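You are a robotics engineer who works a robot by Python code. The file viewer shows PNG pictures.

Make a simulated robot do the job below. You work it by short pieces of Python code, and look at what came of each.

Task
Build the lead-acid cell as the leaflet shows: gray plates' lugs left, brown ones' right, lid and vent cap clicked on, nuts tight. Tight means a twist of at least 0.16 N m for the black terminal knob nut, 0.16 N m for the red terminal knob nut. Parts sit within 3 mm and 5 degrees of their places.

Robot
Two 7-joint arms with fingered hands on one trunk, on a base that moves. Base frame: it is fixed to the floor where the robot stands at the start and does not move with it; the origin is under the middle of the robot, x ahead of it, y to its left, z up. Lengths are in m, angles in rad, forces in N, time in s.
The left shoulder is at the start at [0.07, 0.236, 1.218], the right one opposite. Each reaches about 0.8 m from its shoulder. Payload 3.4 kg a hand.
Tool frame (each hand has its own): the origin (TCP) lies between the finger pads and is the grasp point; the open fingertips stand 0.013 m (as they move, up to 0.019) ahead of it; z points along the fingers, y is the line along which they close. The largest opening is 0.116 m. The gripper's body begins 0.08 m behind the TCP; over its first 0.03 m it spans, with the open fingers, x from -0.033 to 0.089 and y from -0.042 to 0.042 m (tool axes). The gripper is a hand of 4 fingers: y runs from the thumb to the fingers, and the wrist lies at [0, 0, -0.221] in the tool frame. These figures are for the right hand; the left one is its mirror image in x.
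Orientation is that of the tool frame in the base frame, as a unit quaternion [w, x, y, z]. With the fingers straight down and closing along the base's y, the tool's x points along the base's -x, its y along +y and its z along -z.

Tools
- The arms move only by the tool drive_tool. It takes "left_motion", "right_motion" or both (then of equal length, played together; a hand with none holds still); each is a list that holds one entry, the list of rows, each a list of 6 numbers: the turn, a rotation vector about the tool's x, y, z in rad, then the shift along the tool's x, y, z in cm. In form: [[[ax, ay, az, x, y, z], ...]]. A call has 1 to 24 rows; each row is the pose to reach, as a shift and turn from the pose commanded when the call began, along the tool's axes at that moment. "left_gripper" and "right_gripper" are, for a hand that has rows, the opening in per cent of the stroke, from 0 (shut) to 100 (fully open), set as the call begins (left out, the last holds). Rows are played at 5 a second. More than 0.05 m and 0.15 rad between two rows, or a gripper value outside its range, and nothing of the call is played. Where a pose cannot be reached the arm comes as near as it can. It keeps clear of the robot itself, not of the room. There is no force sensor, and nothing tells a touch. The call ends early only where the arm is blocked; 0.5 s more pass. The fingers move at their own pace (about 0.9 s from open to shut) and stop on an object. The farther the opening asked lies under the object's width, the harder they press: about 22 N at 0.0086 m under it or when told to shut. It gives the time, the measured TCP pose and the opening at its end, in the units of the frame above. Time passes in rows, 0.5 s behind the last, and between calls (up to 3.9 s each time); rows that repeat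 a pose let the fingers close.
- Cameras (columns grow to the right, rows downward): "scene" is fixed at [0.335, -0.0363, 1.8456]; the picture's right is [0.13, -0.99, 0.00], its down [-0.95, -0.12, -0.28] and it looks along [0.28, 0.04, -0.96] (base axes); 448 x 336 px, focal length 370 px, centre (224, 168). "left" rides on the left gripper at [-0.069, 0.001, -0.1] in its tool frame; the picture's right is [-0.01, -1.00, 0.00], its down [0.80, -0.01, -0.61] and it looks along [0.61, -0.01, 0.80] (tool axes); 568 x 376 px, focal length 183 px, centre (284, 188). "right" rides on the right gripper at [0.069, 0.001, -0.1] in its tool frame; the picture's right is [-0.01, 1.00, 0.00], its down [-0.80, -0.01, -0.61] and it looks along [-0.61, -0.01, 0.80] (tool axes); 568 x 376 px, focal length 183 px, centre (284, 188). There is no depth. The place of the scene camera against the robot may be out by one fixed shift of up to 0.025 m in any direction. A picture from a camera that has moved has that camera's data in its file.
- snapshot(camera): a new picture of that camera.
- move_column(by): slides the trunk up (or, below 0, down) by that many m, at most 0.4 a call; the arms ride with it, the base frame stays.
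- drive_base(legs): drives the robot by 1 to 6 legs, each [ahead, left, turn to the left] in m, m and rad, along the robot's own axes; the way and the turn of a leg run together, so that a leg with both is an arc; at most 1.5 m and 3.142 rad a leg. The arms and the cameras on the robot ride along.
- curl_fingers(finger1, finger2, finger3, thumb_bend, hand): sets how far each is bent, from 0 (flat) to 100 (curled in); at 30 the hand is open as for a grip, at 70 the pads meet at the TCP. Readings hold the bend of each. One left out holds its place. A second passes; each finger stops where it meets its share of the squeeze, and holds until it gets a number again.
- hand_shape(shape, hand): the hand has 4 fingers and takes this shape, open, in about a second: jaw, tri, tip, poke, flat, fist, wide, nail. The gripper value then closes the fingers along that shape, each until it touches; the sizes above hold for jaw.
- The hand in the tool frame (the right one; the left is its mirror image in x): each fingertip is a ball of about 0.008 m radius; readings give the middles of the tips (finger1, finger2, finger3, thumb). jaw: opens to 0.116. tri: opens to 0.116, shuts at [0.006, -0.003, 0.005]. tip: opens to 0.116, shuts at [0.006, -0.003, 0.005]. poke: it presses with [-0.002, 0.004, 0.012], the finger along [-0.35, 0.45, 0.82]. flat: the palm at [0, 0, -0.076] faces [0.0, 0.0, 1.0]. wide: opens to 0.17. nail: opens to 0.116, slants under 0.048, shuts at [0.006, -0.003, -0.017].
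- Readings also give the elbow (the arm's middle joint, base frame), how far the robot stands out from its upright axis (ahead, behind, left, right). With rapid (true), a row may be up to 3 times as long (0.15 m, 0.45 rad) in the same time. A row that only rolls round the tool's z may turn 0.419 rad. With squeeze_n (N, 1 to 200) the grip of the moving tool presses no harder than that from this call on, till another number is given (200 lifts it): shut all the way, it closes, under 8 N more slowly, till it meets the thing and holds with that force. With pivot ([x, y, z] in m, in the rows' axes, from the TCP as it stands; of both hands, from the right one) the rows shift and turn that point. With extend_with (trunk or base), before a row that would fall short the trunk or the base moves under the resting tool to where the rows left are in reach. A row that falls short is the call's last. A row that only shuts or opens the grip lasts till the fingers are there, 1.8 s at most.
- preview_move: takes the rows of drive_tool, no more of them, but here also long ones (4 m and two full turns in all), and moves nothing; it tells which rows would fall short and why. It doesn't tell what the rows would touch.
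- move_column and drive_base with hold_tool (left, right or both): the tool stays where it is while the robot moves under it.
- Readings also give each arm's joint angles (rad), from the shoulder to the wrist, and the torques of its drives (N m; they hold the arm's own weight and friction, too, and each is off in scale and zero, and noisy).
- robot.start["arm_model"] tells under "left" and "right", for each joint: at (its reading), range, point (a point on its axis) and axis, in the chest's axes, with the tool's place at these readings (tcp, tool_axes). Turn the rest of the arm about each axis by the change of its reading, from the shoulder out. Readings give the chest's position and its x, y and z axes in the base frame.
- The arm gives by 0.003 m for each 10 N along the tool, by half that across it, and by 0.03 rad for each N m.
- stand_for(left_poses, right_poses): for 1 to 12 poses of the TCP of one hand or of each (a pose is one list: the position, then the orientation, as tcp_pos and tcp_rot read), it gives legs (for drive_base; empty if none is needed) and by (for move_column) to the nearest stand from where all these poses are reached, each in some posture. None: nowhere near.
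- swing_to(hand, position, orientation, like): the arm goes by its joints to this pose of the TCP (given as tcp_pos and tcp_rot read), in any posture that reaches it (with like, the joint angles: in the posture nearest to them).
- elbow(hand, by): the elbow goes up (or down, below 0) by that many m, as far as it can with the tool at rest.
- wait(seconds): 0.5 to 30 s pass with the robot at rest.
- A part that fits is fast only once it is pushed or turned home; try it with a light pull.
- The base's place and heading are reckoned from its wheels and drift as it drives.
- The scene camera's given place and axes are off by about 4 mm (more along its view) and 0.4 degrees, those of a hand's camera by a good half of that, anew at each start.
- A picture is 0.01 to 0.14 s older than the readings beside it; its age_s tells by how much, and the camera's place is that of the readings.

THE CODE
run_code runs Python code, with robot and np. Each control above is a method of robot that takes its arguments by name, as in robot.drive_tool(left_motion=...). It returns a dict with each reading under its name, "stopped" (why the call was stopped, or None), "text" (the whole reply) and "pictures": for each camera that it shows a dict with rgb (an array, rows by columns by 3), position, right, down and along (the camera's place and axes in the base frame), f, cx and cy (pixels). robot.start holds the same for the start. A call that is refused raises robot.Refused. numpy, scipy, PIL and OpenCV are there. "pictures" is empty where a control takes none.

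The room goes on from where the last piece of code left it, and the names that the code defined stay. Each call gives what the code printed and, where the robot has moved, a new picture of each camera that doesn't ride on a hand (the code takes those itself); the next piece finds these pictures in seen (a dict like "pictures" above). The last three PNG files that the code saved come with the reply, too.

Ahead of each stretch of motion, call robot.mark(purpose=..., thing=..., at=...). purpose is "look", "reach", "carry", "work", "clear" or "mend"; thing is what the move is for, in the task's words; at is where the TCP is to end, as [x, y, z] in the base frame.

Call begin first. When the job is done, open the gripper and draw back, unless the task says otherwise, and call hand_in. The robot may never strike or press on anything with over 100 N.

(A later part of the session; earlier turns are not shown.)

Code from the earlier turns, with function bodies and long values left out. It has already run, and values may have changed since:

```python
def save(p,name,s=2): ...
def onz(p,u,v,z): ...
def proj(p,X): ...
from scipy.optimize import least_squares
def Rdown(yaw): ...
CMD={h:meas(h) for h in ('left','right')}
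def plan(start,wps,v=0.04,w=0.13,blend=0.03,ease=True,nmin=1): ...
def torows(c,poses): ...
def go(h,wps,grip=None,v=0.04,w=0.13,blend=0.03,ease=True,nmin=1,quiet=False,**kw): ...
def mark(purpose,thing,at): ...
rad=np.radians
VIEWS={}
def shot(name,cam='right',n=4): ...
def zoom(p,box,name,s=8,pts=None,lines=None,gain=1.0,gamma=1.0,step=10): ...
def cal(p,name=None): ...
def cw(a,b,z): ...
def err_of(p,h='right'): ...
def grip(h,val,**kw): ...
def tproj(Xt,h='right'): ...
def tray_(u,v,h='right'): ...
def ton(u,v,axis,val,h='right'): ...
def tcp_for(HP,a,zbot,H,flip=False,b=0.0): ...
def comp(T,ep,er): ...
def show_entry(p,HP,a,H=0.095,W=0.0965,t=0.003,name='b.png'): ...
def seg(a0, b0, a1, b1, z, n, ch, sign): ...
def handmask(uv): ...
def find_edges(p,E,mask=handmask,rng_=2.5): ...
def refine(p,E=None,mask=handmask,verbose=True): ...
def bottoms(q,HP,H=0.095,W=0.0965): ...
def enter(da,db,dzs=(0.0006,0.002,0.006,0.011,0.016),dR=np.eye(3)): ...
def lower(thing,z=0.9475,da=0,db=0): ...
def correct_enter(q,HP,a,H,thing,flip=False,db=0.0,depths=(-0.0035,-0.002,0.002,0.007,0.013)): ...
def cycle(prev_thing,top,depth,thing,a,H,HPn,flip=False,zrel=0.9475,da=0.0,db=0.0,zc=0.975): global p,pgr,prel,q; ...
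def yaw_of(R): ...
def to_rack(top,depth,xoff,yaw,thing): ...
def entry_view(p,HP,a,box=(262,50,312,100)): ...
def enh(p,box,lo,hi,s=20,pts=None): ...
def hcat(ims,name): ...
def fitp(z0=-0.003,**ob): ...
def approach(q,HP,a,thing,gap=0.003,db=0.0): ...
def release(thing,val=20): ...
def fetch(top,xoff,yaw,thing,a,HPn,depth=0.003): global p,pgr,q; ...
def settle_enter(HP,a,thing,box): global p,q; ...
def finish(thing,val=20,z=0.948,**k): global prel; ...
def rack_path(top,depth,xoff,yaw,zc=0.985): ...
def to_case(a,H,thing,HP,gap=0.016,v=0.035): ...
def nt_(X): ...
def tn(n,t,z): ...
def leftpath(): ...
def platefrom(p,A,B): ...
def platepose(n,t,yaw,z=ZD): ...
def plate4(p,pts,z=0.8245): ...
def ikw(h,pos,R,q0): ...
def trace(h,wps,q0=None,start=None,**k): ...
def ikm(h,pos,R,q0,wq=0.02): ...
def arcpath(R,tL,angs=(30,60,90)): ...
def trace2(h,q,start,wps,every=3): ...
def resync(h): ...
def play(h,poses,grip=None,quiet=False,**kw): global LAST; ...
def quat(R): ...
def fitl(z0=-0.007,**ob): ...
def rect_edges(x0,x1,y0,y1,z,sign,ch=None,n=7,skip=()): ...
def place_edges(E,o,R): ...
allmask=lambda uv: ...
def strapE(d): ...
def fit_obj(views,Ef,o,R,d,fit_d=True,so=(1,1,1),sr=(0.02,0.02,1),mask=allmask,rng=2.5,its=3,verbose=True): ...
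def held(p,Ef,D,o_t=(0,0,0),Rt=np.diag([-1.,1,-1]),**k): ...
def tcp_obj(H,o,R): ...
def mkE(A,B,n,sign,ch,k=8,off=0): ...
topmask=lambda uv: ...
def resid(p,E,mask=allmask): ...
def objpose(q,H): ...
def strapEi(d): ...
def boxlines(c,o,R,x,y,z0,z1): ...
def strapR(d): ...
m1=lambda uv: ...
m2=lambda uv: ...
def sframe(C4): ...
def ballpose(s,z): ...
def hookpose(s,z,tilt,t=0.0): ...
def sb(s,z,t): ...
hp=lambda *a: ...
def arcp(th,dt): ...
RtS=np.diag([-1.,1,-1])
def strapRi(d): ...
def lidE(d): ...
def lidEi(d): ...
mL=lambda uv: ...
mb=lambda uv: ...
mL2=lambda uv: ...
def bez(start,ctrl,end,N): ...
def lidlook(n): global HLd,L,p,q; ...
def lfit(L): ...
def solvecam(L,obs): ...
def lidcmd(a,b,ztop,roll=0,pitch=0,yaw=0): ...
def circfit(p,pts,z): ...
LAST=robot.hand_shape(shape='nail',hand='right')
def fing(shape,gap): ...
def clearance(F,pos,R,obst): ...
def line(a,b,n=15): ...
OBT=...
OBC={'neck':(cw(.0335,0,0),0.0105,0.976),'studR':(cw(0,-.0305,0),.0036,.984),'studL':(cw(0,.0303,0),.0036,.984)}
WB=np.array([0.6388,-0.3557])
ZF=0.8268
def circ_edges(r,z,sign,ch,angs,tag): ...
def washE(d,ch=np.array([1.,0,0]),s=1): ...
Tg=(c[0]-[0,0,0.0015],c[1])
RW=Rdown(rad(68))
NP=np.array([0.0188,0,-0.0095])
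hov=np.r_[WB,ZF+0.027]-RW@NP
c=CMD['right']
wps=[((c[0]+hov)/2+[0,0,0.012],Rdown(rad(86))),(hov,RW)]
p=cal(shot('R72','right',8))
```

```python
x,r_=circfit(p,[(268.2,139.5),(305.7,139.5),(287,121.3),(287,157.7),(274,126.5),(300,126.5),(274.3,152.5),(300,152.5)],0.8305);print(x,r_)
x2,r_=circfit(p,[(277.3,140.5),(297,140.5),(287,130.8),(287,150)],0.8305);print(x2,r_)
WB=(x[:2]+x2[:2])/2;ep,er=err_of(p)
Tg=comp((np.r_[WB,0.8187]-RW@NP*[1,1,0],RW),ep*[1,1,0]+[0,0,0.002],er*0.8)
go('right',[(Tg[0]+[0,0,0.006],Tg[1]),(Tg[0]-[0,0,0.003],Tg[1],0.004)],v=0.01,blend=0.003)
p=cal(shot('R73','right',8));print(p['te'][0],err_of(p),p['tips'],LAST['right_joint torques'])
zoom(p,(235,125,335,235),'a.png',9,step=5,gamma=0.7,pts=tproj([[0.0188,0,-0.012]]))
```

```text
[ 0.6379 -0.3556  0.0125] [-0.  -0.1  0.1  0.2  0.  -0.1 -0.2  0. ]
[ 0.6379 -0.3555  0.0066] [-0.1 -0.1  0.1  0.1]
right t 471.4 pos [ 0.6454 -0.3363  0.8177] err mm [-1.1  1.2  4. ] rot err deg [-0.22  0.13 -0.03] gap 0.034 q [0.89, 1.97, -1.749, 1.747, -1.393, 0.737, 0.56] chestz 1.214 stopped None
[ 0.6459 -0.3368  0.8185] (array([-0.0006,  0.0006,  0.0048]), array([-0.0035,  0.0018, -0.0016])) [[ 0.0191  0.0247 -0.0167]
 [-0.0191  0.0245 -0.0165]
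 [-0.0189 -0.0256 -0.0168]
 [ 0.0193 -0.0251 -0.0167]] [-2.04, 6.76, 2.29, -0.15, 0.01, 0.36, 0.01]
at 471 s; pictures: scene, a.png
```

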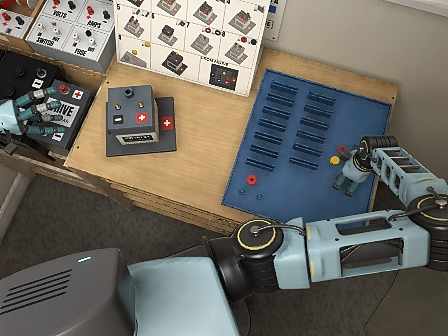

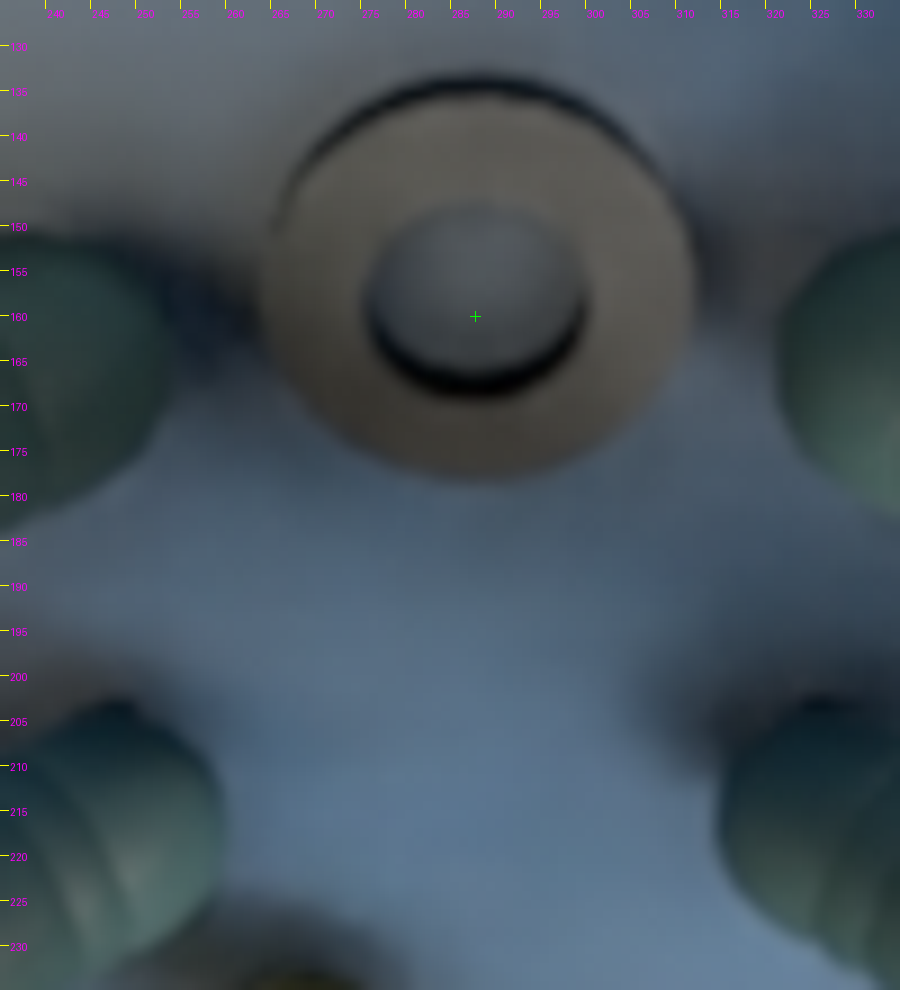

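```python
mark('work','grip black washer',CMD['right'][0])
grip('right',0,squeeze_n=5)
p=cal(shot('R74','right',8));print(p['te'][0],err_of(p),p['tips'],LAST['right_bend'])
zoom(p,(235,125,335,235),'a.png',9,step=5,gamma=0.7,pts=tproj([[0.0188,0,-0.012]]))
```

```text
right t 472.3 pos [ 0.6443 -0.3372  0.8178] err mm [-2.2  0.3  4.1] rot err deg [-0.13  0.19 -0.03] gap 0.0179 q [0.89, 1.969, -1.751, 1.745, -1.393, 0.737, 0.56] chestz 1.2139 stopped None
[ 0.645  -0.3374  0.8182] (array([-0.0014,  0.    ,  0.0045]), array([-0.0027,  0.0033, -0.0016])) [[ 0.0191  0.0179 -0.0174]
 [-0.0187  0.0156 -0.0172]
 [-0.0185 -0.0157 -0.0185]
 [ 0.0194 -0.0173 -0.0178]] [69.0, 70.0, 70.0, 48.0]
at 472 s; pictures: scene, a.png
```

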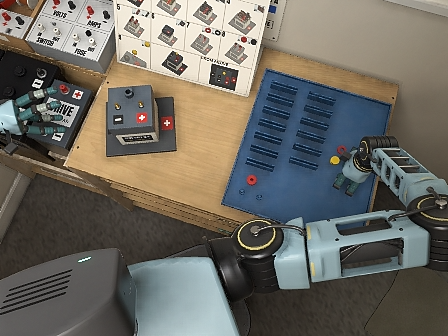

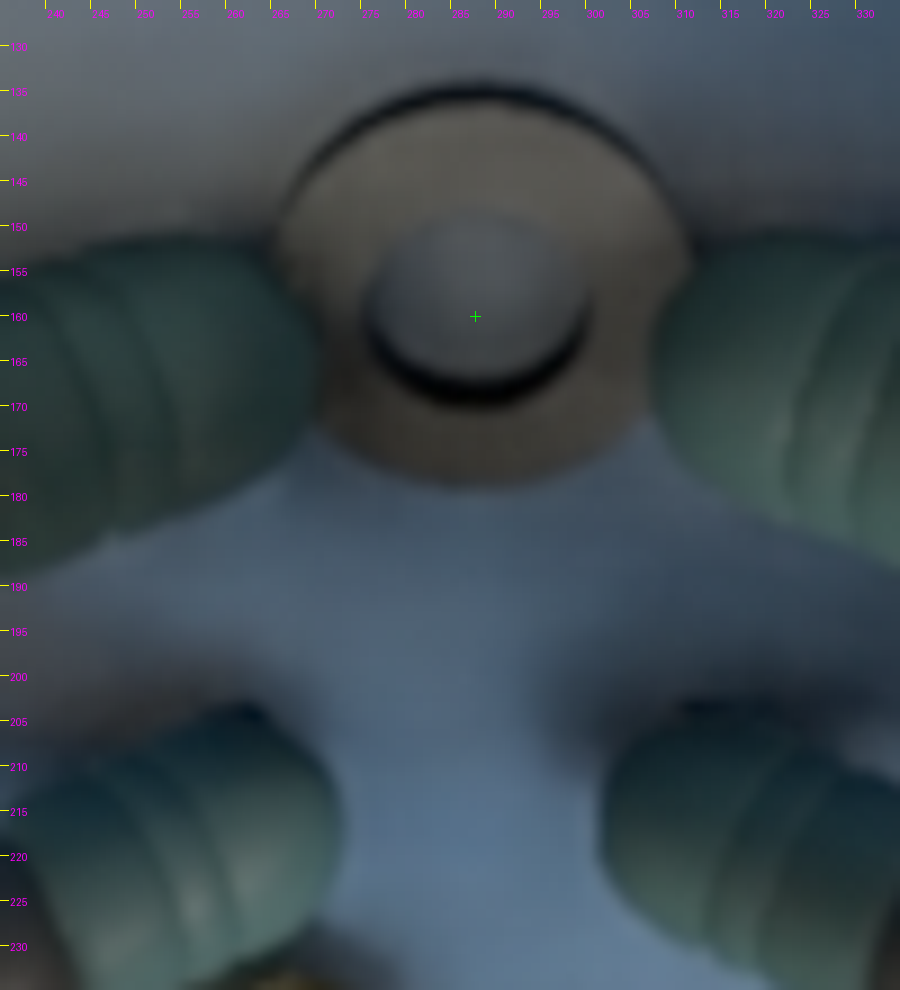

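```python
c=CMD['right'];play('right',[c,c,c])
p=cal(shot('R75','right',8));print(p['te'][0],err_of(p),p['tips'],LAST['right_bend'])
zoom(p,(235,125,335,235),'a.png',9,step=5,gamma=0.7,pts=tproj([[0.0188,0,-0.012]]))
```

```text
right t 473.4 pos [ 0.6447 -0.3377  0.8174] err mm [-1.8 -0.2  3.7] rot err deg [-0.03  0.26  0.06] gap 0.0139 q [0.89, 1.967, -1.752, 1.745, -1.391, 0.735, 0.559] chestz 1.2149 stopped None
[ 0.6454 -0.3371  0.8172] (array([-0.0011,  0.0003,  0.0035]), array([-0.0012,  0.0031,  0.0007])) [[ 0.0188  0.0174 -0.019 ]
 [-0.0187  0.0062 -0.0193]
 [-0.019  -0.0075 -0.0192]
 [ 0.0192 -0.0171 -0.0183]] [70.0, 76.0, 76.0, 48.0]
at 473 s; pictures: scene, a.png
```

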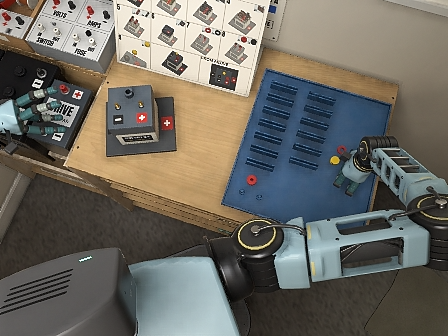

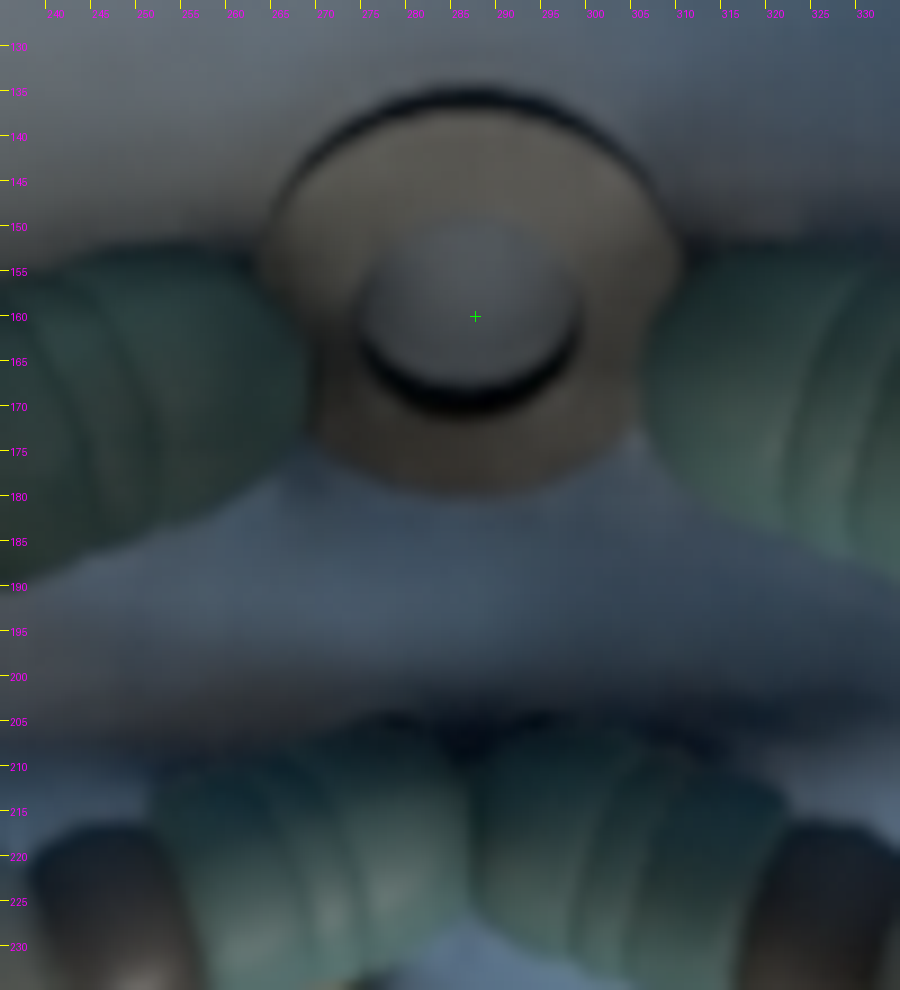

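```python
c=CMD['right'];mark('carry','black washer',cw(0,0.0303,0.955))
play('right',[(c[0]+[0,0,z],c[1]) for z in (0.001,0.0018,0.0024,0.003,0.0035,0.004)])
p=cal(shot('R76','right',8));print(p['te'][0],err_of(p),p['tips'],LAST['right_bend'])
zoom(p,(235,125,335,235),'a.png',9,step=5,gamma=0.7,pts=tproj([[0.0188,0,-0.012]]))
```

```text
right t 475.0 pos [ 0.6438 -0.3378  0.819 ] err mm [-2.7 -0.3  1.3] rot err deg [-0.03  0.26 -0.03] gap 0.0112 q [0.888, 1.974, -1.745, 1.751, -1.391, 0.74, 0.559] chestz 1.2149 stopped None
[ 0.6443 -0.3379  0.8188] (array([-0.0022, -0.0004,  0.0011]), array([-0.0008,  0.0035,  0.0003])) [[ 0.0191  0.0148 -0.0185]
 [-0.0188  0.0063 -0.0187]
 [-0.0193 -0.0069 -0.0176]
 [ 0.0202 -0.0158 -0.0171]] [71.0, 76.0, 76.0, 48.0]
at 475 s; pictures: scene, a.png
```

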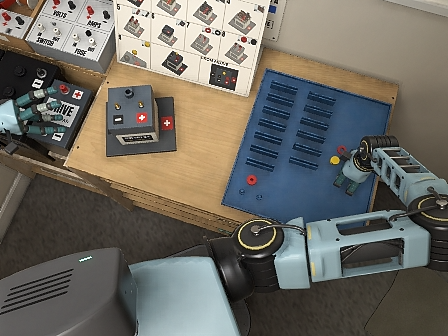

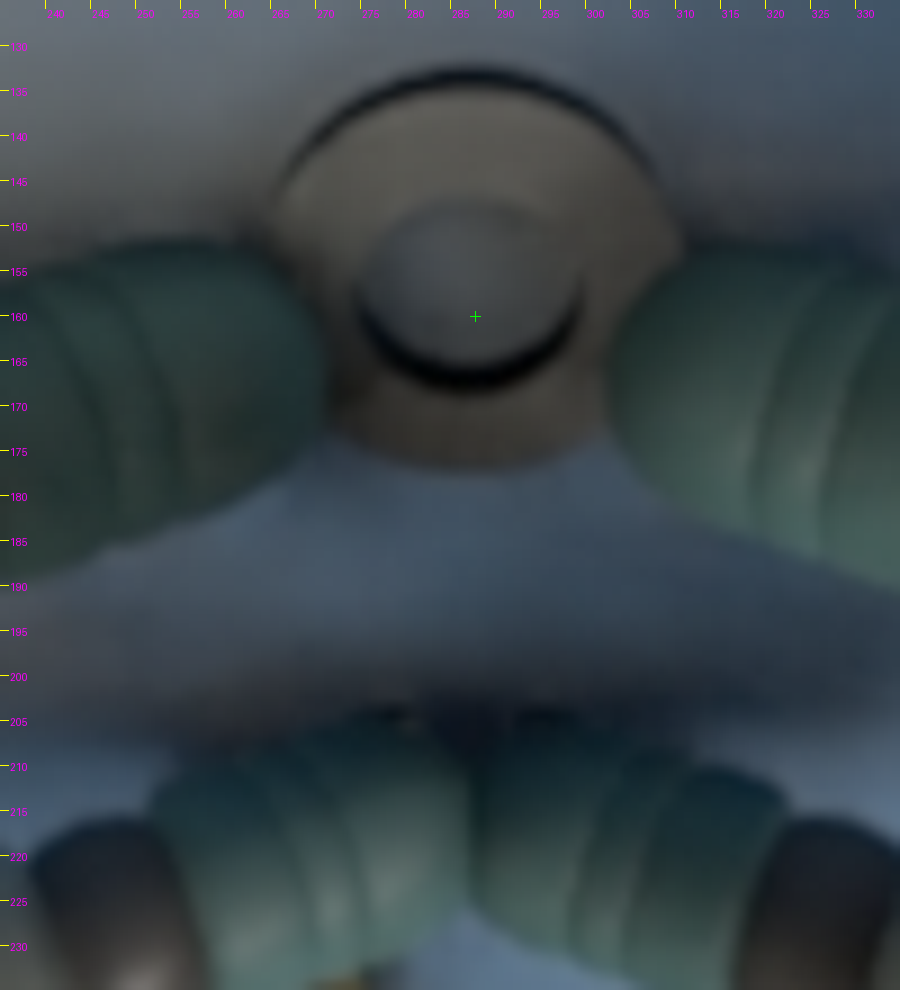

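```python
c=CMD['right']
play('right',[(c[0]+[0,0,z],c[1]) for z in (0.0004,0.0008,0.0012,0.0018,0.0025,0.0035)])
p=cal(shot('R77','right',8));print(p['te'][0],err_of(p),p['tips'],LAST['right_bend'])
zoom(p,(235,125,335,235),'a.png',9,step=5,gamma=0.7,pts=tproj([[0.0188,0,-0.012]]))
```

```text
right t 476.8 pos [ 0.6451 -0.3356  0.8219] err mm [-1.4  1.9  0.7] rot err deg [-0.03  0.26 -0.03] gap 0.0095 q [0.888, 1.981, -1.737, 1.758, -1.389, 0.749, 0.559] chestz 1.2149 stopped None
[ 0.6452 -0.3366  0.8221] (array([-0.0013,  0.0008,  0.0009]), array([ 0.    ,  0.0037, -0.0009])) [[ 0.0191  0.014  -0.0181]
 [-0.0188  0.0063 -0.0187]
 [-0.019  -0.006  -0.0175]
 [ 0.0202 -0.0158 -0.0171]] [71.0, 76.0, 76.0, 48.0]
at 477 s; pictures: scene, a.png
```

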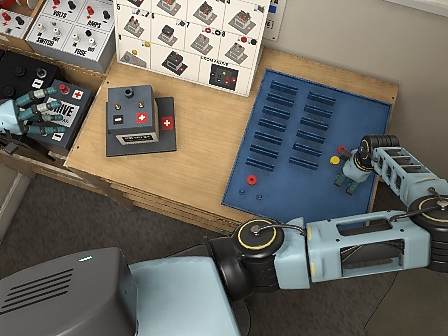

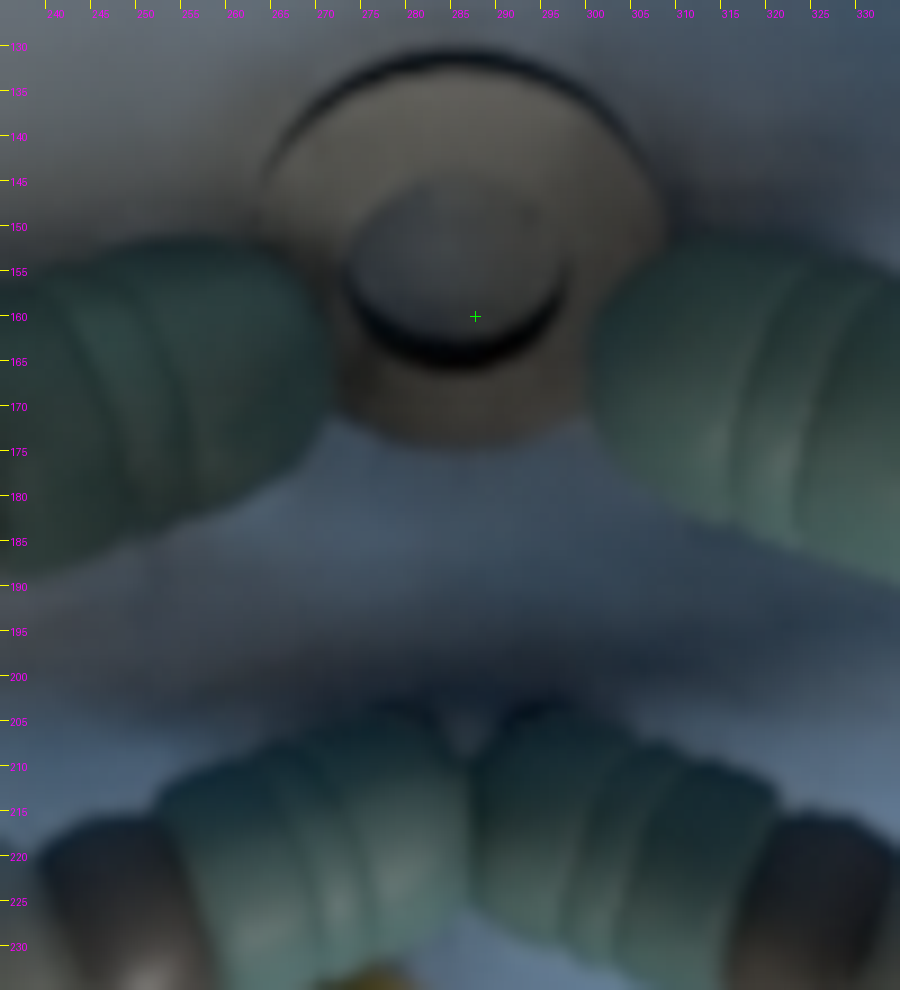

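```python
c=CMD['right']
play('right',[(c[0]+[0,0,z],c[1]) for z in (0.002,0.006,0.012)])
p=cal(shot('R78','right',8));print(p['te'][0],err_of(p),p['tips'],LAST['right_bend'])
zoom(p,(235,115,335,235),'a.png',9,step=5,gamma=0.7,pts=tproj([[0.0188,0,-0.012]]))
```

```text
right t 477.9 pos [ 0.6447 -0.3363  0.8332] err mm [-1.8  1.2  0. ] rot err deg [-0.03  0.26  0.06] gap 0.0082 q [0.888, 2.014, -1.71, 1.78, -1.386, 0.777, 0.553] chestz 1.2149 stopped None
[ 0.6444 -0.337   0.8333] (array([-0.0021,  0.0004,  0.0001]), array([-0.    ,  0.0035,  0.0002])) [[ 0.0188  0.0155 -0.0169]
 [-0.0188  0.0063 -0.0187]
 [-0.019  -0.006  -0.0175]
 [ 0.0188 -0.0152 -0.0177]] [71.0, 77.0, 76.0, 48.0]
at 478 s; pictures: scene, a.png
```

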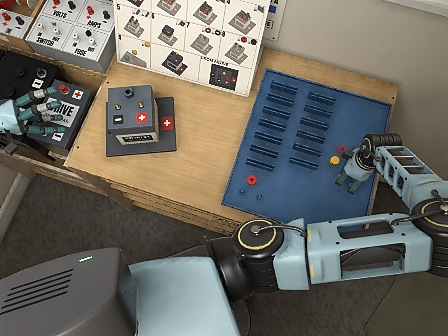

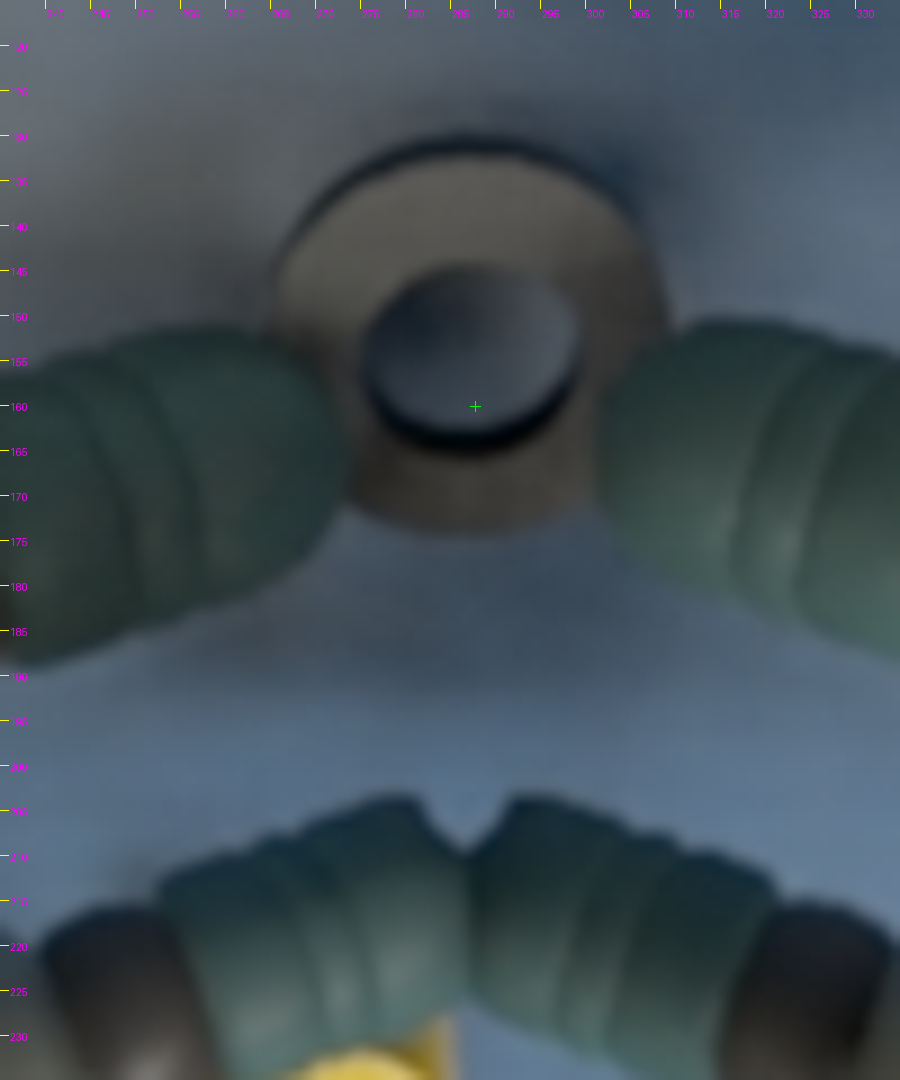

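```python
def circ_tool(pts,r,z0):
    f=lambda x:np.array([np.hypot(*(ton(u,v,2,x[2])[:2]-x[:2]))-r for u,v in pts])*1e3
    s=least_squares(f,[0.019,0,z0],x_scale=1e-3);return s.x,np.round(s.fun,2)
def washer_in_hand(p,o_t,ch,s=1,mask=allmask,so=(1,1,1),verbose=True):
    tp,TR=p['te']
    def E(d):
        e=circ_edges(d[0],0,-s,ch,range(120,241,15),'o');e.update(circ_edges(d[1],0,s,ch,range(-70,71,20),'i'));return e
    o,R,_=fit_obj([p],E,tp+TR@np.array(o_t),TR@RtS,[0.0125,0.0065],fit_d=False,so=so,sr=(1e-5,1e-5,1e-5),rng=2.5,verbose=verbose,mask=mask);return TR.T@(o-tp)
print(circ_tool([(275.1,155),(299.3,153.5),(287,144.2),(287,165.7),(279,162.5),(296,161.5)],0.0065,-0.009))
print(circ_tool([(287,132),(287,174.5),(265.5,146),(308.5,146),(275,136),(299,136)],0.0125,-0.009))
HW=np.array([0.0202,0,-0.009])
RWc=Rdown(rad(125));T=comp((cw(0.0002,0.0303,0.9975)-RWc@HW,RWc),np.array([0.0003,0.0003,-0.0005]),np.zeros(3))
c=CMD['right']
ps=bez(c,[c[0]+[0.02,0.01,0.14],np.array([0.72,0.0,1.04]),T[0]+[0.005,-0.05,0.045]],T,24)
print([(round(float(x[0][1]),3),round(float(x[0][2]),3)) for x in ps],max(np.linalg.norm(a[0]-b[0]) for a,b in zip(ps[1:],ps[:-1])))
print(robot.preview_move(right_motion=[torows(c,ps)])['text'][:100])
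```

```text
(array([ 0.0203, -0.0004, -0.0092]), array([ 0.08,  0.17, -0.1 ,  0.1 , -0.08, -0.18]))
(array([ 0.0206, -0.0005, -0.0097]), array([ 0.31,  0.02, -0.03, -0.01, -0.14, -0.17]))
[(-0.337, 0.836), (-0.336, 0.845), (-0.331, 0.86), (-0.321, 0.878), (-0.304, 0.898), (-0.281, 0.917), (-0.251, 0.936), (-0.216, 0.953), (-0.176, 0.968), (-0.133, 0.981), (-0.088, 0.993), (-0.042, 1.002), (0.005, 1.009), (0.051, 1.014), (0.096, 1.017), (0.139, 1.019), (0.178, 1.018), (0.214, 1.016), (0.245, 1.013), (0.271, 1.008), (0.291, 1.002), (0.305, 0.996), (0.312, 0.991), (0.315, 0.989)] 0.04738812617565331
every row is in reach
right fingertips at the last pose, as now bent (base frame): [[0.685, 0.291, 1
at 478 s; pictures: scene
```

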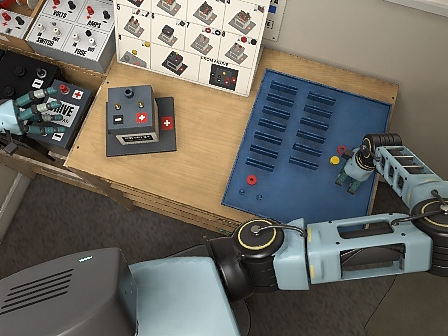

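```python
play('right',ps)
p=cal(shot('R79','right',8));save(p,'a.png',2);print(p['tips'],err_of(p))
L=cal(shot('L79','left',8));zoom(L,(205,35,305,135),'b.png',9,gamma=0.7)
```

```text
right t 483.9 pos [0.6871 0.3153 0.9879] err mm [ 0.7  0.4 -1.1] rot err deg [-0.26  0.   -0.28] gap 0.0005 q [1.407, 0.215, -1.326, 1.182, -1.803, 1.702, 0.833] chestz 1.2154 stopped None
[[ 0.0197  0.0045 -0.0177]
 [-0.0192  0.0059 -0.0178]
 [-0.0183 -0.0058 -0.0173]
 [ 0.0189 -0.0066 -0.0184]] (array([ 0.0015,  0.0011, -0.0008]), array([-0.0029, -0.0005, -0.0042]))
at 484 s; pictures: scene, a.png, b.png
```

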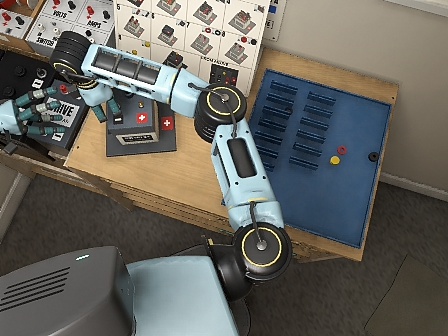

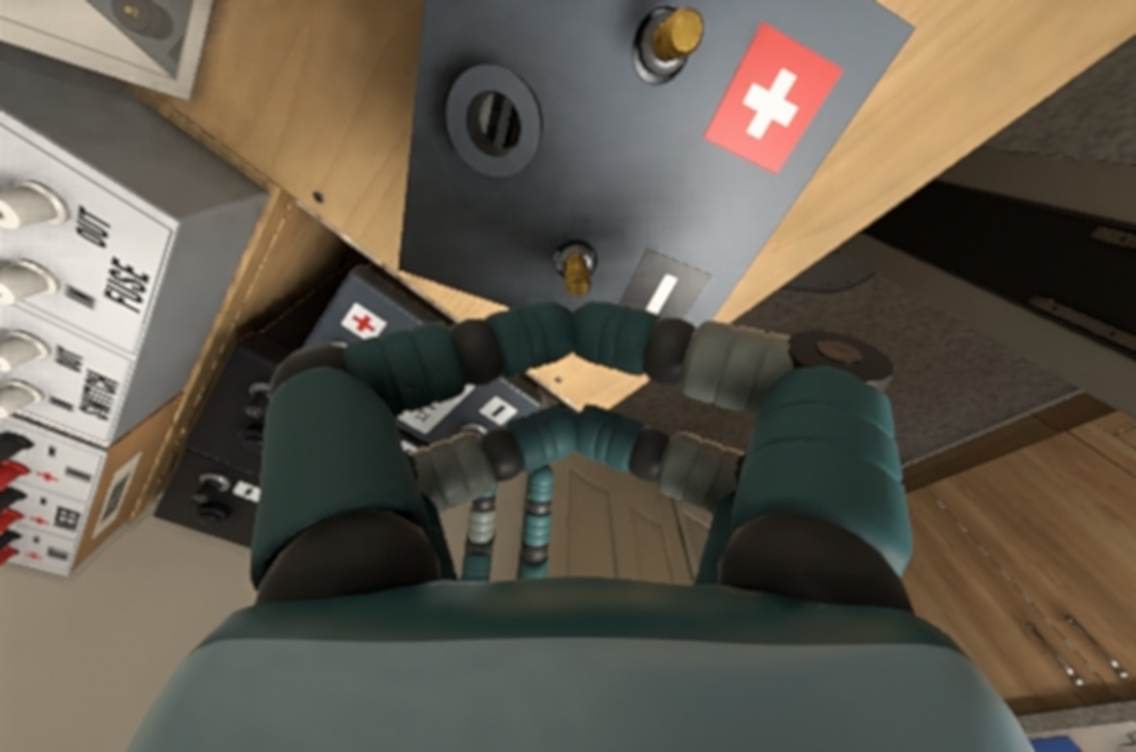

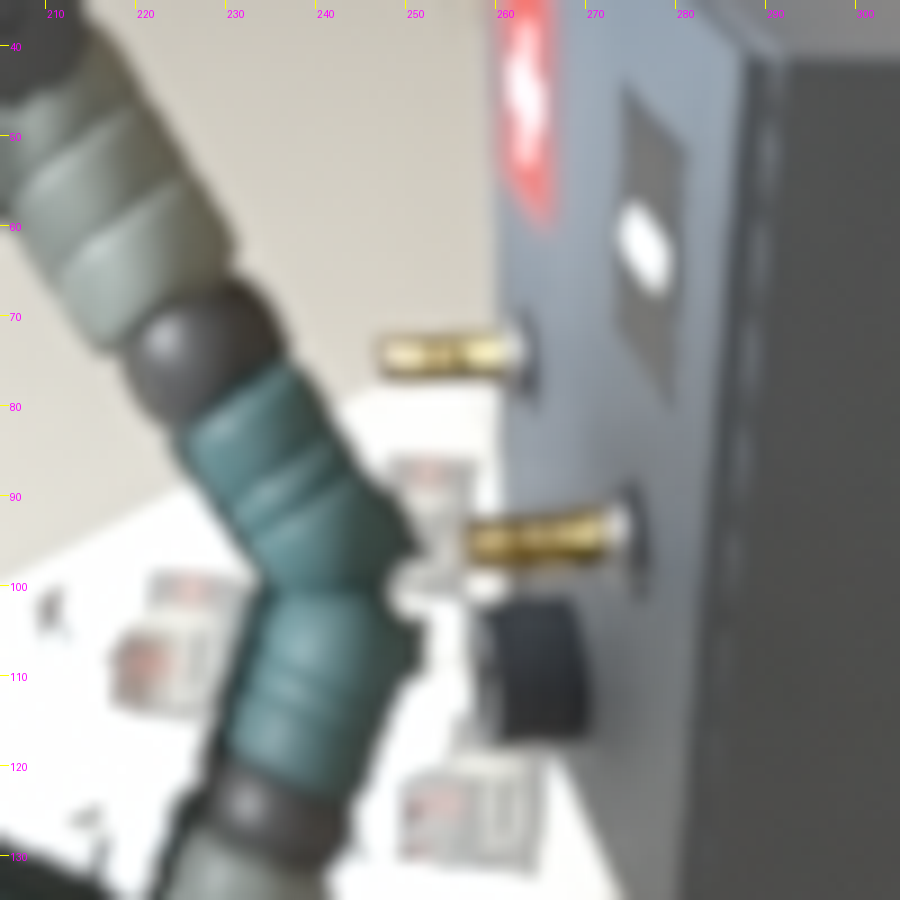

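```python
S=shot('S80','scene');Rr=shot('R80','right');Ll=shot('L80','left')
save(S,'s.png',3);save(Rr,'r.png',2);save(Ll,'l.png',2)
print(LAST['text'])
```

```text
time_s: 483.9
left_tcp_pos: [0.6513, 0.4339, 0.9947]
left_tcp_rot: [0.572, 0.786, 0.191, 0.141]
left_finger_gap: 0.1157
left_shape: jaw
left_bend: [30.0, 30.0, 30.0, 30.0]
left_fingertips: [[-0.0184, 0.066, 0.0049], [0.0192, 0.0668, 0.0051], [0.0192, -0.0661, 0.0049], [-0.0193, -0.0657, 0.0051]]
left_joint angles: [0.916, 0.539, -0.833, 1.056, 2.166, -1.306, -1.48]
left_joint torques: [12.81, 1.33, 4.59, 2.74, 0.85, 0.06, 0.04]
left_elbow: [0.2556, 0.534, 1.0818]
right_tcp_pos: [0.6871, 0.3153, 0.9879]
right_tcp_rot: [0.002, 0.886, -0.464, 0.001]
right_finger_gap: 0.0005
right_shape: nail
right_bend: [77.0, 76.0, 76.0, 54.0]
right_fingertips: [[0.0197, 0.0045, -0.0177], [-0.0192, 0.0059, -0.0178], [-0.0183, -0.0058, -0.0173], [0.0189, -0.0066, -0.0184]]
right_joint angles: [1.407, 0.215, -1.326, 1.182, -1.803, 1.702, 0.833]
right_joint torques: [17.44, 0.38, 5.25, 1.64, -0.12, 0.08, -0.04]
right_elbow: [0.6155, 0.0194, 1.1747]
right joints allow a turn about the tool's z of: [2.269, -3.84]
trunk travel left (down, up): [-0.724, 0.216]
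robot x, y, heading: [0.1906, 0.0818, 0.506]
stands out: [0.616, 0.263, 0.432, 0.339]
chest position: [0.1927, 0.0895, 1.2154]
chest axes: [[0.875, 0.4842, -0.0035], [-0.4842, 0.875, -0.0006], [0.0028, 0.0022, 1.0]]
at 484 s; pictures: s.png, r.png, l.png
```

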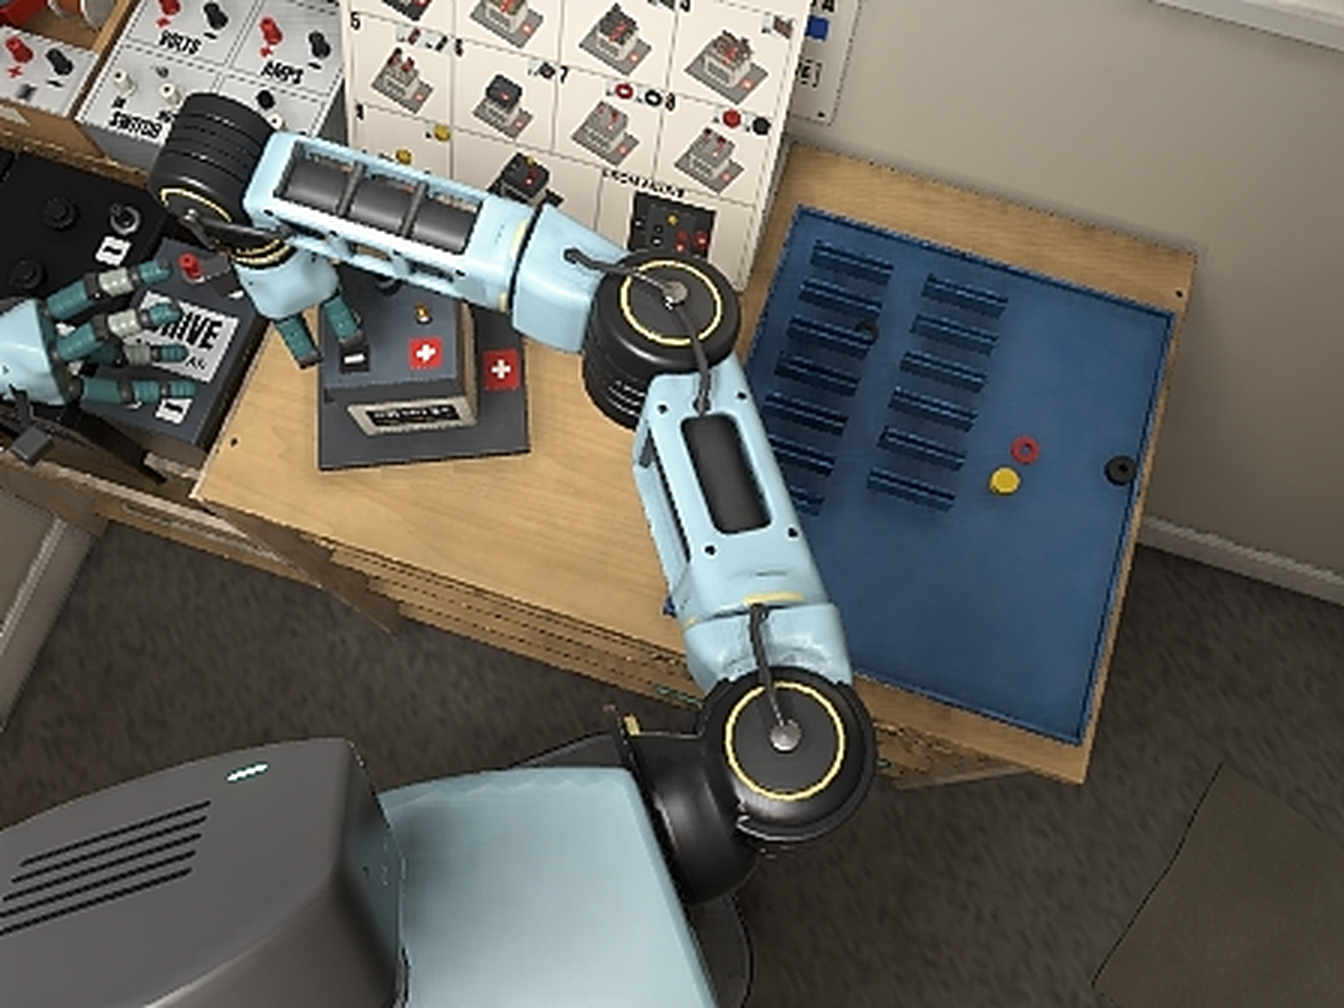

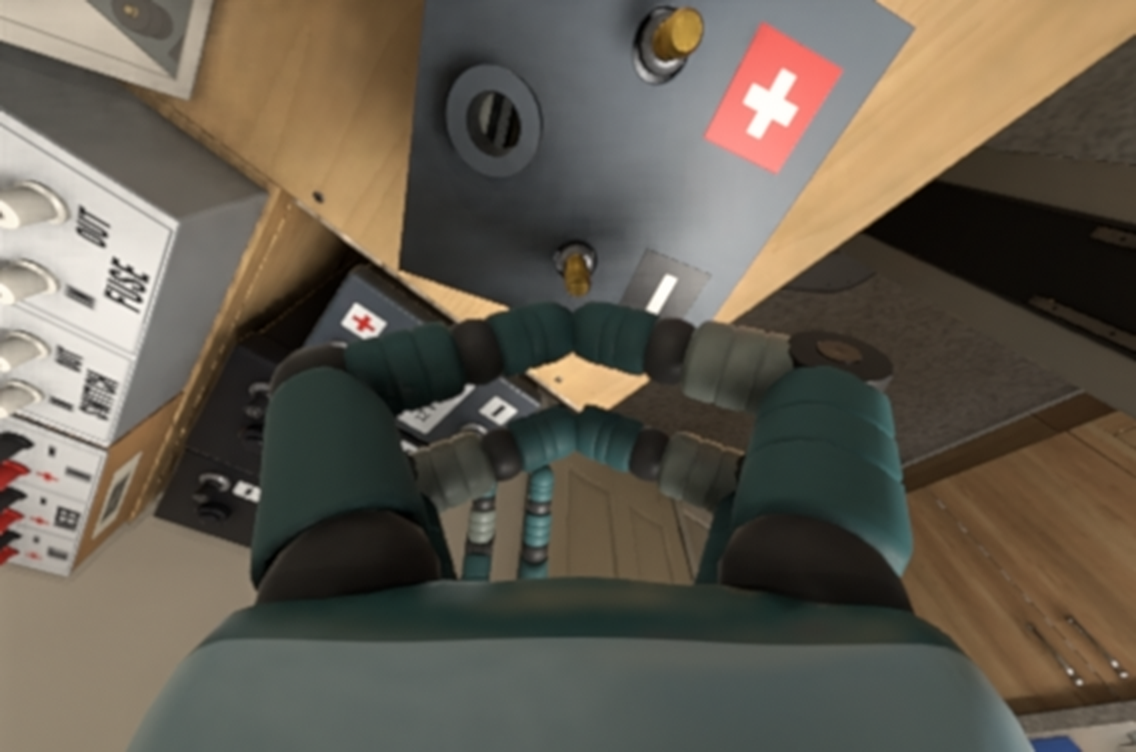

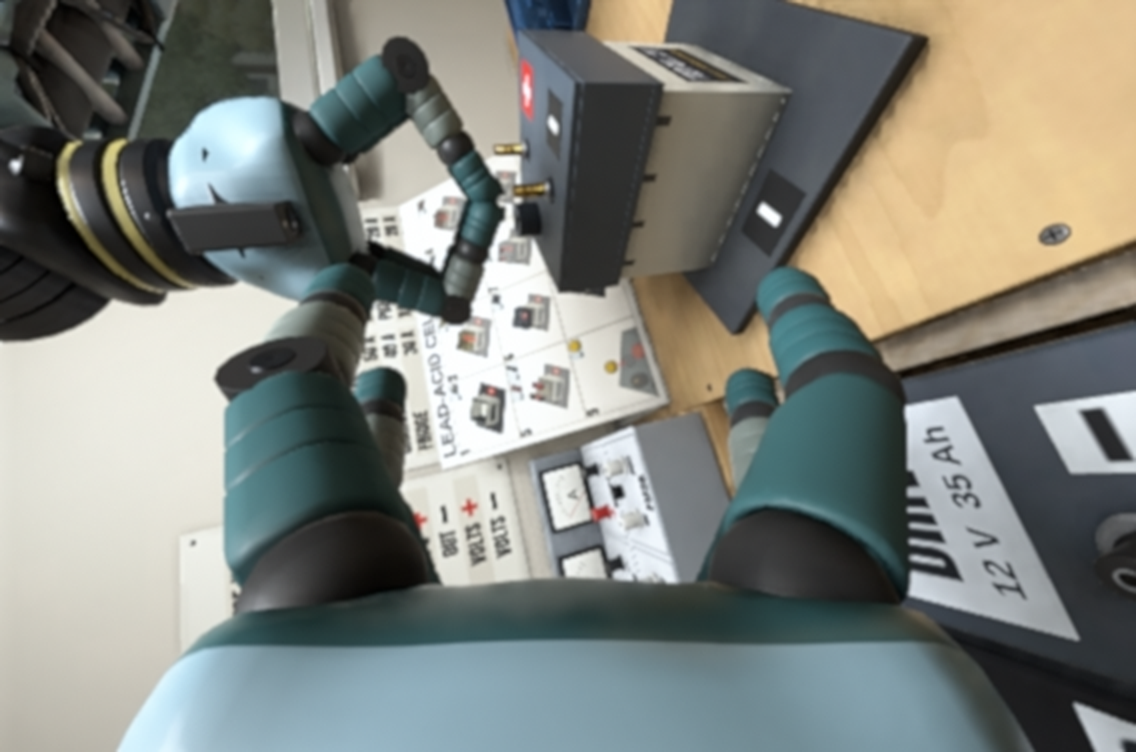

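```python
S=shot('S80','scene',8)
hcat([enh(S,(262,88,312,132),0,110,20)],'z.png')
Sc=cal(S)
for z in (0.83,0.84,0.85): print(z,onz(Sc,288.7,110.7,z))
```

```text
0.83 [ 0.8158 -0.1546  0.83  ]
0.84 [ 0.8109 -0.1533  0.84  ]
0.85 [ 0.806 -0.152  0.85 ]
at 484 s; pictures: z.png
```

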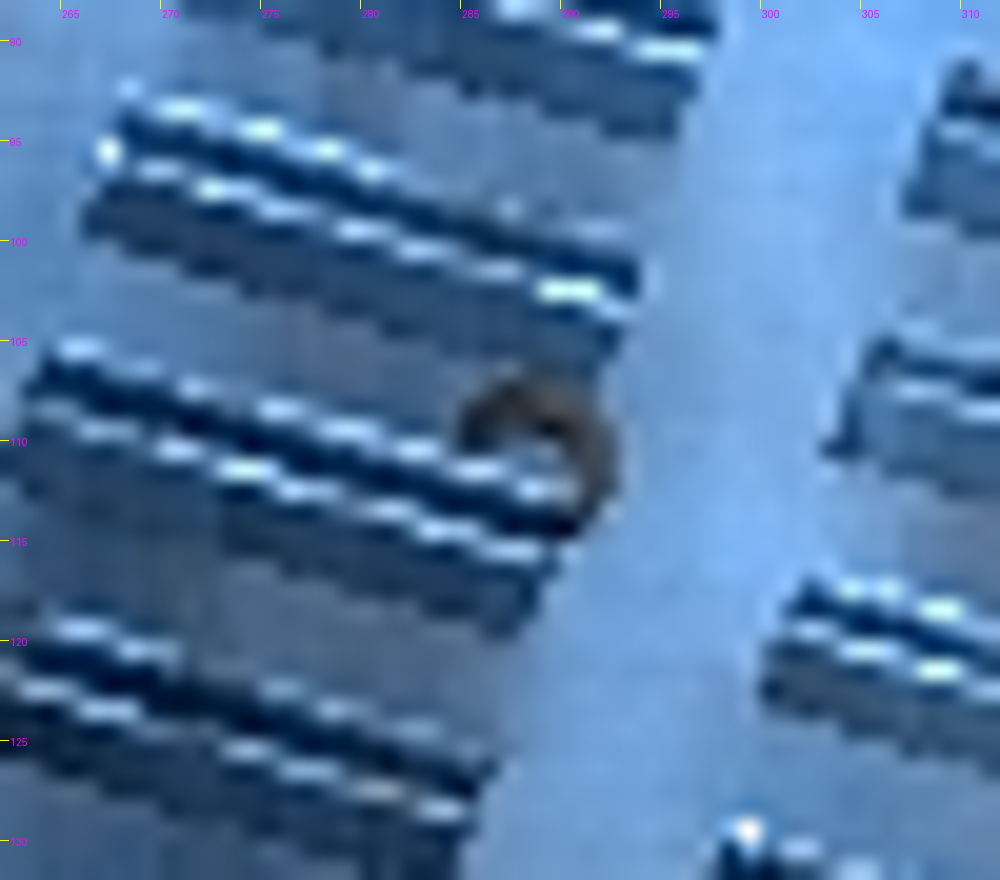

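```python
Ll=shot('L80','left',8);Rr=shot('R80','right',8)
hcat([enh(Ll,(220,70,280,130),0,200,12),enh(Rr,(250,130,330,230),0,160,8)],'z.png')
print(list(VIEWS.keys())[-16:])
ims=[]
for k in list(VIEWS.keys())[-12:]:
    p=VIEWS[k]
    if p['cam']=='right': print(k,np.round(p['tcp'][0],4),round(np.degrees(yaw_of(p['tcp'][1])),1),np.round(p['tips']*1e3,1).tolist())
print(OBT.keys(),OBC.keys())
```

```text
['R68', 'R69', 'R70', 'R71', 'R72', 'R73', 'R74', 'R75', 'R76', 'R77', 'R78', 'R79', 'L79', 'S80', 'R80', 'L80']
R72 [ 0.6435 -0.339   0.847 ] 68.0 [[19.1, 24.7, -16.7], [-19.1, 24.5, -16.5], [-18.9, -25.6, -16.8], [19.3, -25.1, -16.7]]
R73 [ 0.6454 -0.3363  0.8177] 68.0 [[19.1, 24.7, -16.7], [-19.1, 24.5, -16.5], [-18.9, -25.6, -16.8], [19.3, -25.1, -16.7]]
R74 [ 0.6443 -0.3372  0.8178] 68.0 [[19.1, 17.9, -17.4], [-18.7, 15.6, -17.2], [-18.5, -15.7, -18.5], [19.4, -17.3, -17.8]]
R75 [ 0.6447 -0.3377  0.8174] 68.1 [[18.8, 17.4, -19.0], [-18.7, 6.2, -19.3], [-19.0, -7.5, -19.2], [19.2, -17.1, -18.3]]
R76 [ 0.6438 -0.3378  0.819 ] 68.0 [[19.1, 14.8, -18.5], [-18.8, 6.3, -18.7], [-19.3, -6.9, -17.6], [20.2, -15.8, -17.1]]
R77 [ 0.6451 -0.3356  0.8219] 68.0 [[19.1, 14.0, -18.1], [-18.8, 6.3, -18.7], [-19.0, -6.0, -17.5], [20.2, -15.8, -17.1]]
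R78 [ 0.6447 -0.3363  0.8332] 68.1 [[18.8, 15.5, -16.9], [-18.8, 6.3, -18.7], [-19.0, -6.0, -17.5], [18.8, -15.2, -17.7]]
R79 [0.6871 0.3153 0.9879] 124.7 [[19.7, 4.5, -17.7], [-19.2, 5.9, -17.8], [-18.3, -5.8, -17.3], [18.9, -6.6, -18.4]]
R80 [0.6871 0.3153 0.9879] 124.7 [[19.7, 4.5, -17.7], [-19.2, 5.9, -17.8], [-18.3, -5.8, -17.3], [18.9, -6.6, -18.4]]
dict_keys(['cap', 'bnut', 'rim', 'h0', 'h1', 'h2', 'h3']) dict_keys(['neck', 'studR', 'studL'])
at 484 s; pictures: z.png
```

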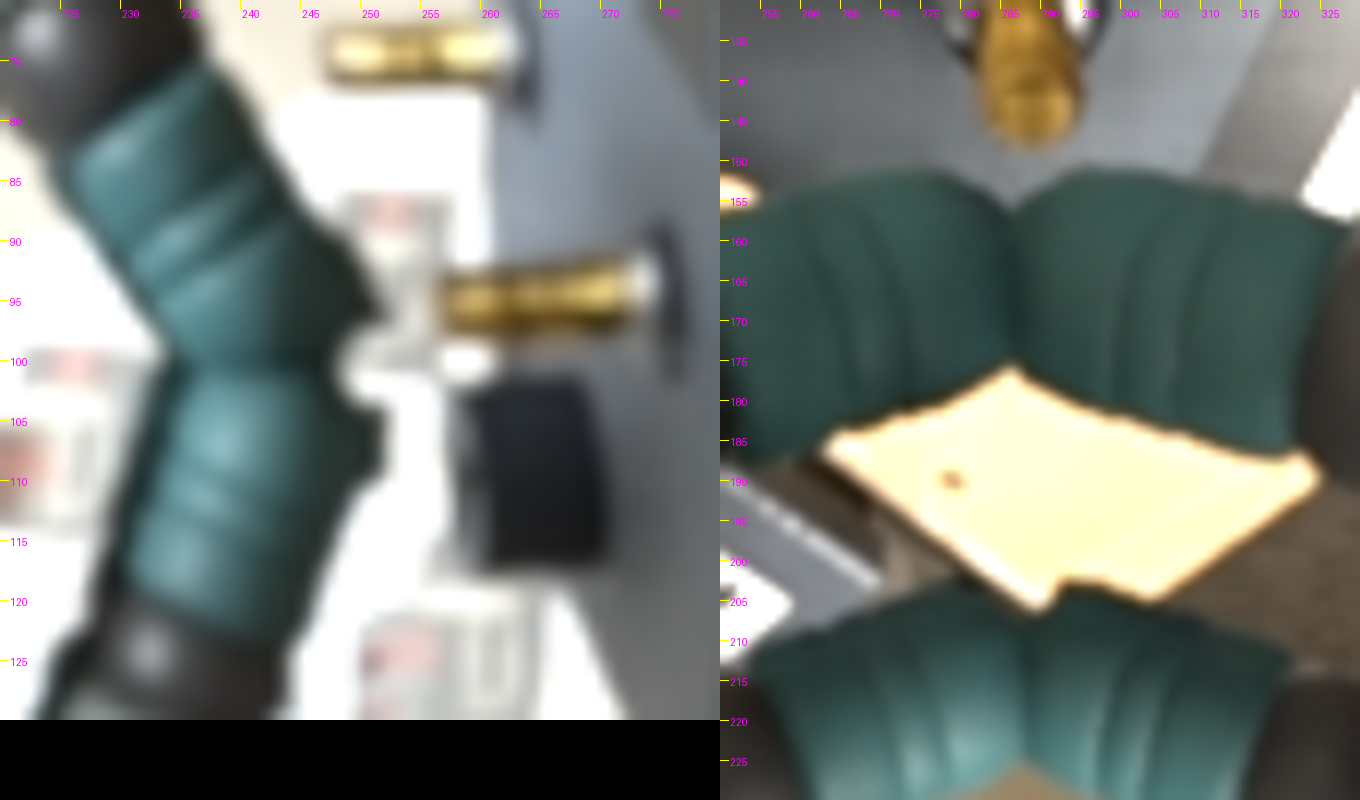

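```python
ims=[enh(VIEWS[k],(235,110,335,200),0,150,5) for k in ('R73','R74','R75')]
hcat(ims,'z1.png')
ims=[enh(VIEWS[k],(235,110,335,200),0,150,5) for k in ('R76','R77','R78')]
hcat(ims,'z2.png')
hcat([enh(VIEWS['R78'],(245,120,325,190),0,110,14)],'z3.png')
for k,v in OBT.items(): print(k,np.atleast_2d(v[0])[[0,-1]],v[1:])
```

```text
cap [[ 0.677  -0.2955]
 [ 0.677  -0.2955]] (0.012, 0.8465)
bnut [[ 0.705 -0.406]
 [ 0.705 -0.406]] (0.0145, 0.842)
rim [[ 0.8241 -0.4364  0.835 ]
 [ 0.4497 -0.3772  0.835 ]] (0.003, 0.836)
h0 [[ 0.6623 -0.1692  0.847 ]
 [ 0.6499 -0.2473  0.847 ]] (0.006, 0.848)
h1 [[ 0.7053 -0.1753  0.847 ]
 [ 0.6924 -0.2542  0.847 ]] (0.006, 0.848)
h2 [[ 0.7476 -0.1817  0.847 ]
 [ 0.7337 -0.2629  0.847 ]] (0.006, 0.848)
h3 [[ 0.7894 -0.1883  0.847 ]
 [ 0.7759 -0.2703  0.847 ]] (0.006, 0.848)
at 484 s; pictures: z1.png, z2.png, z3.png
```

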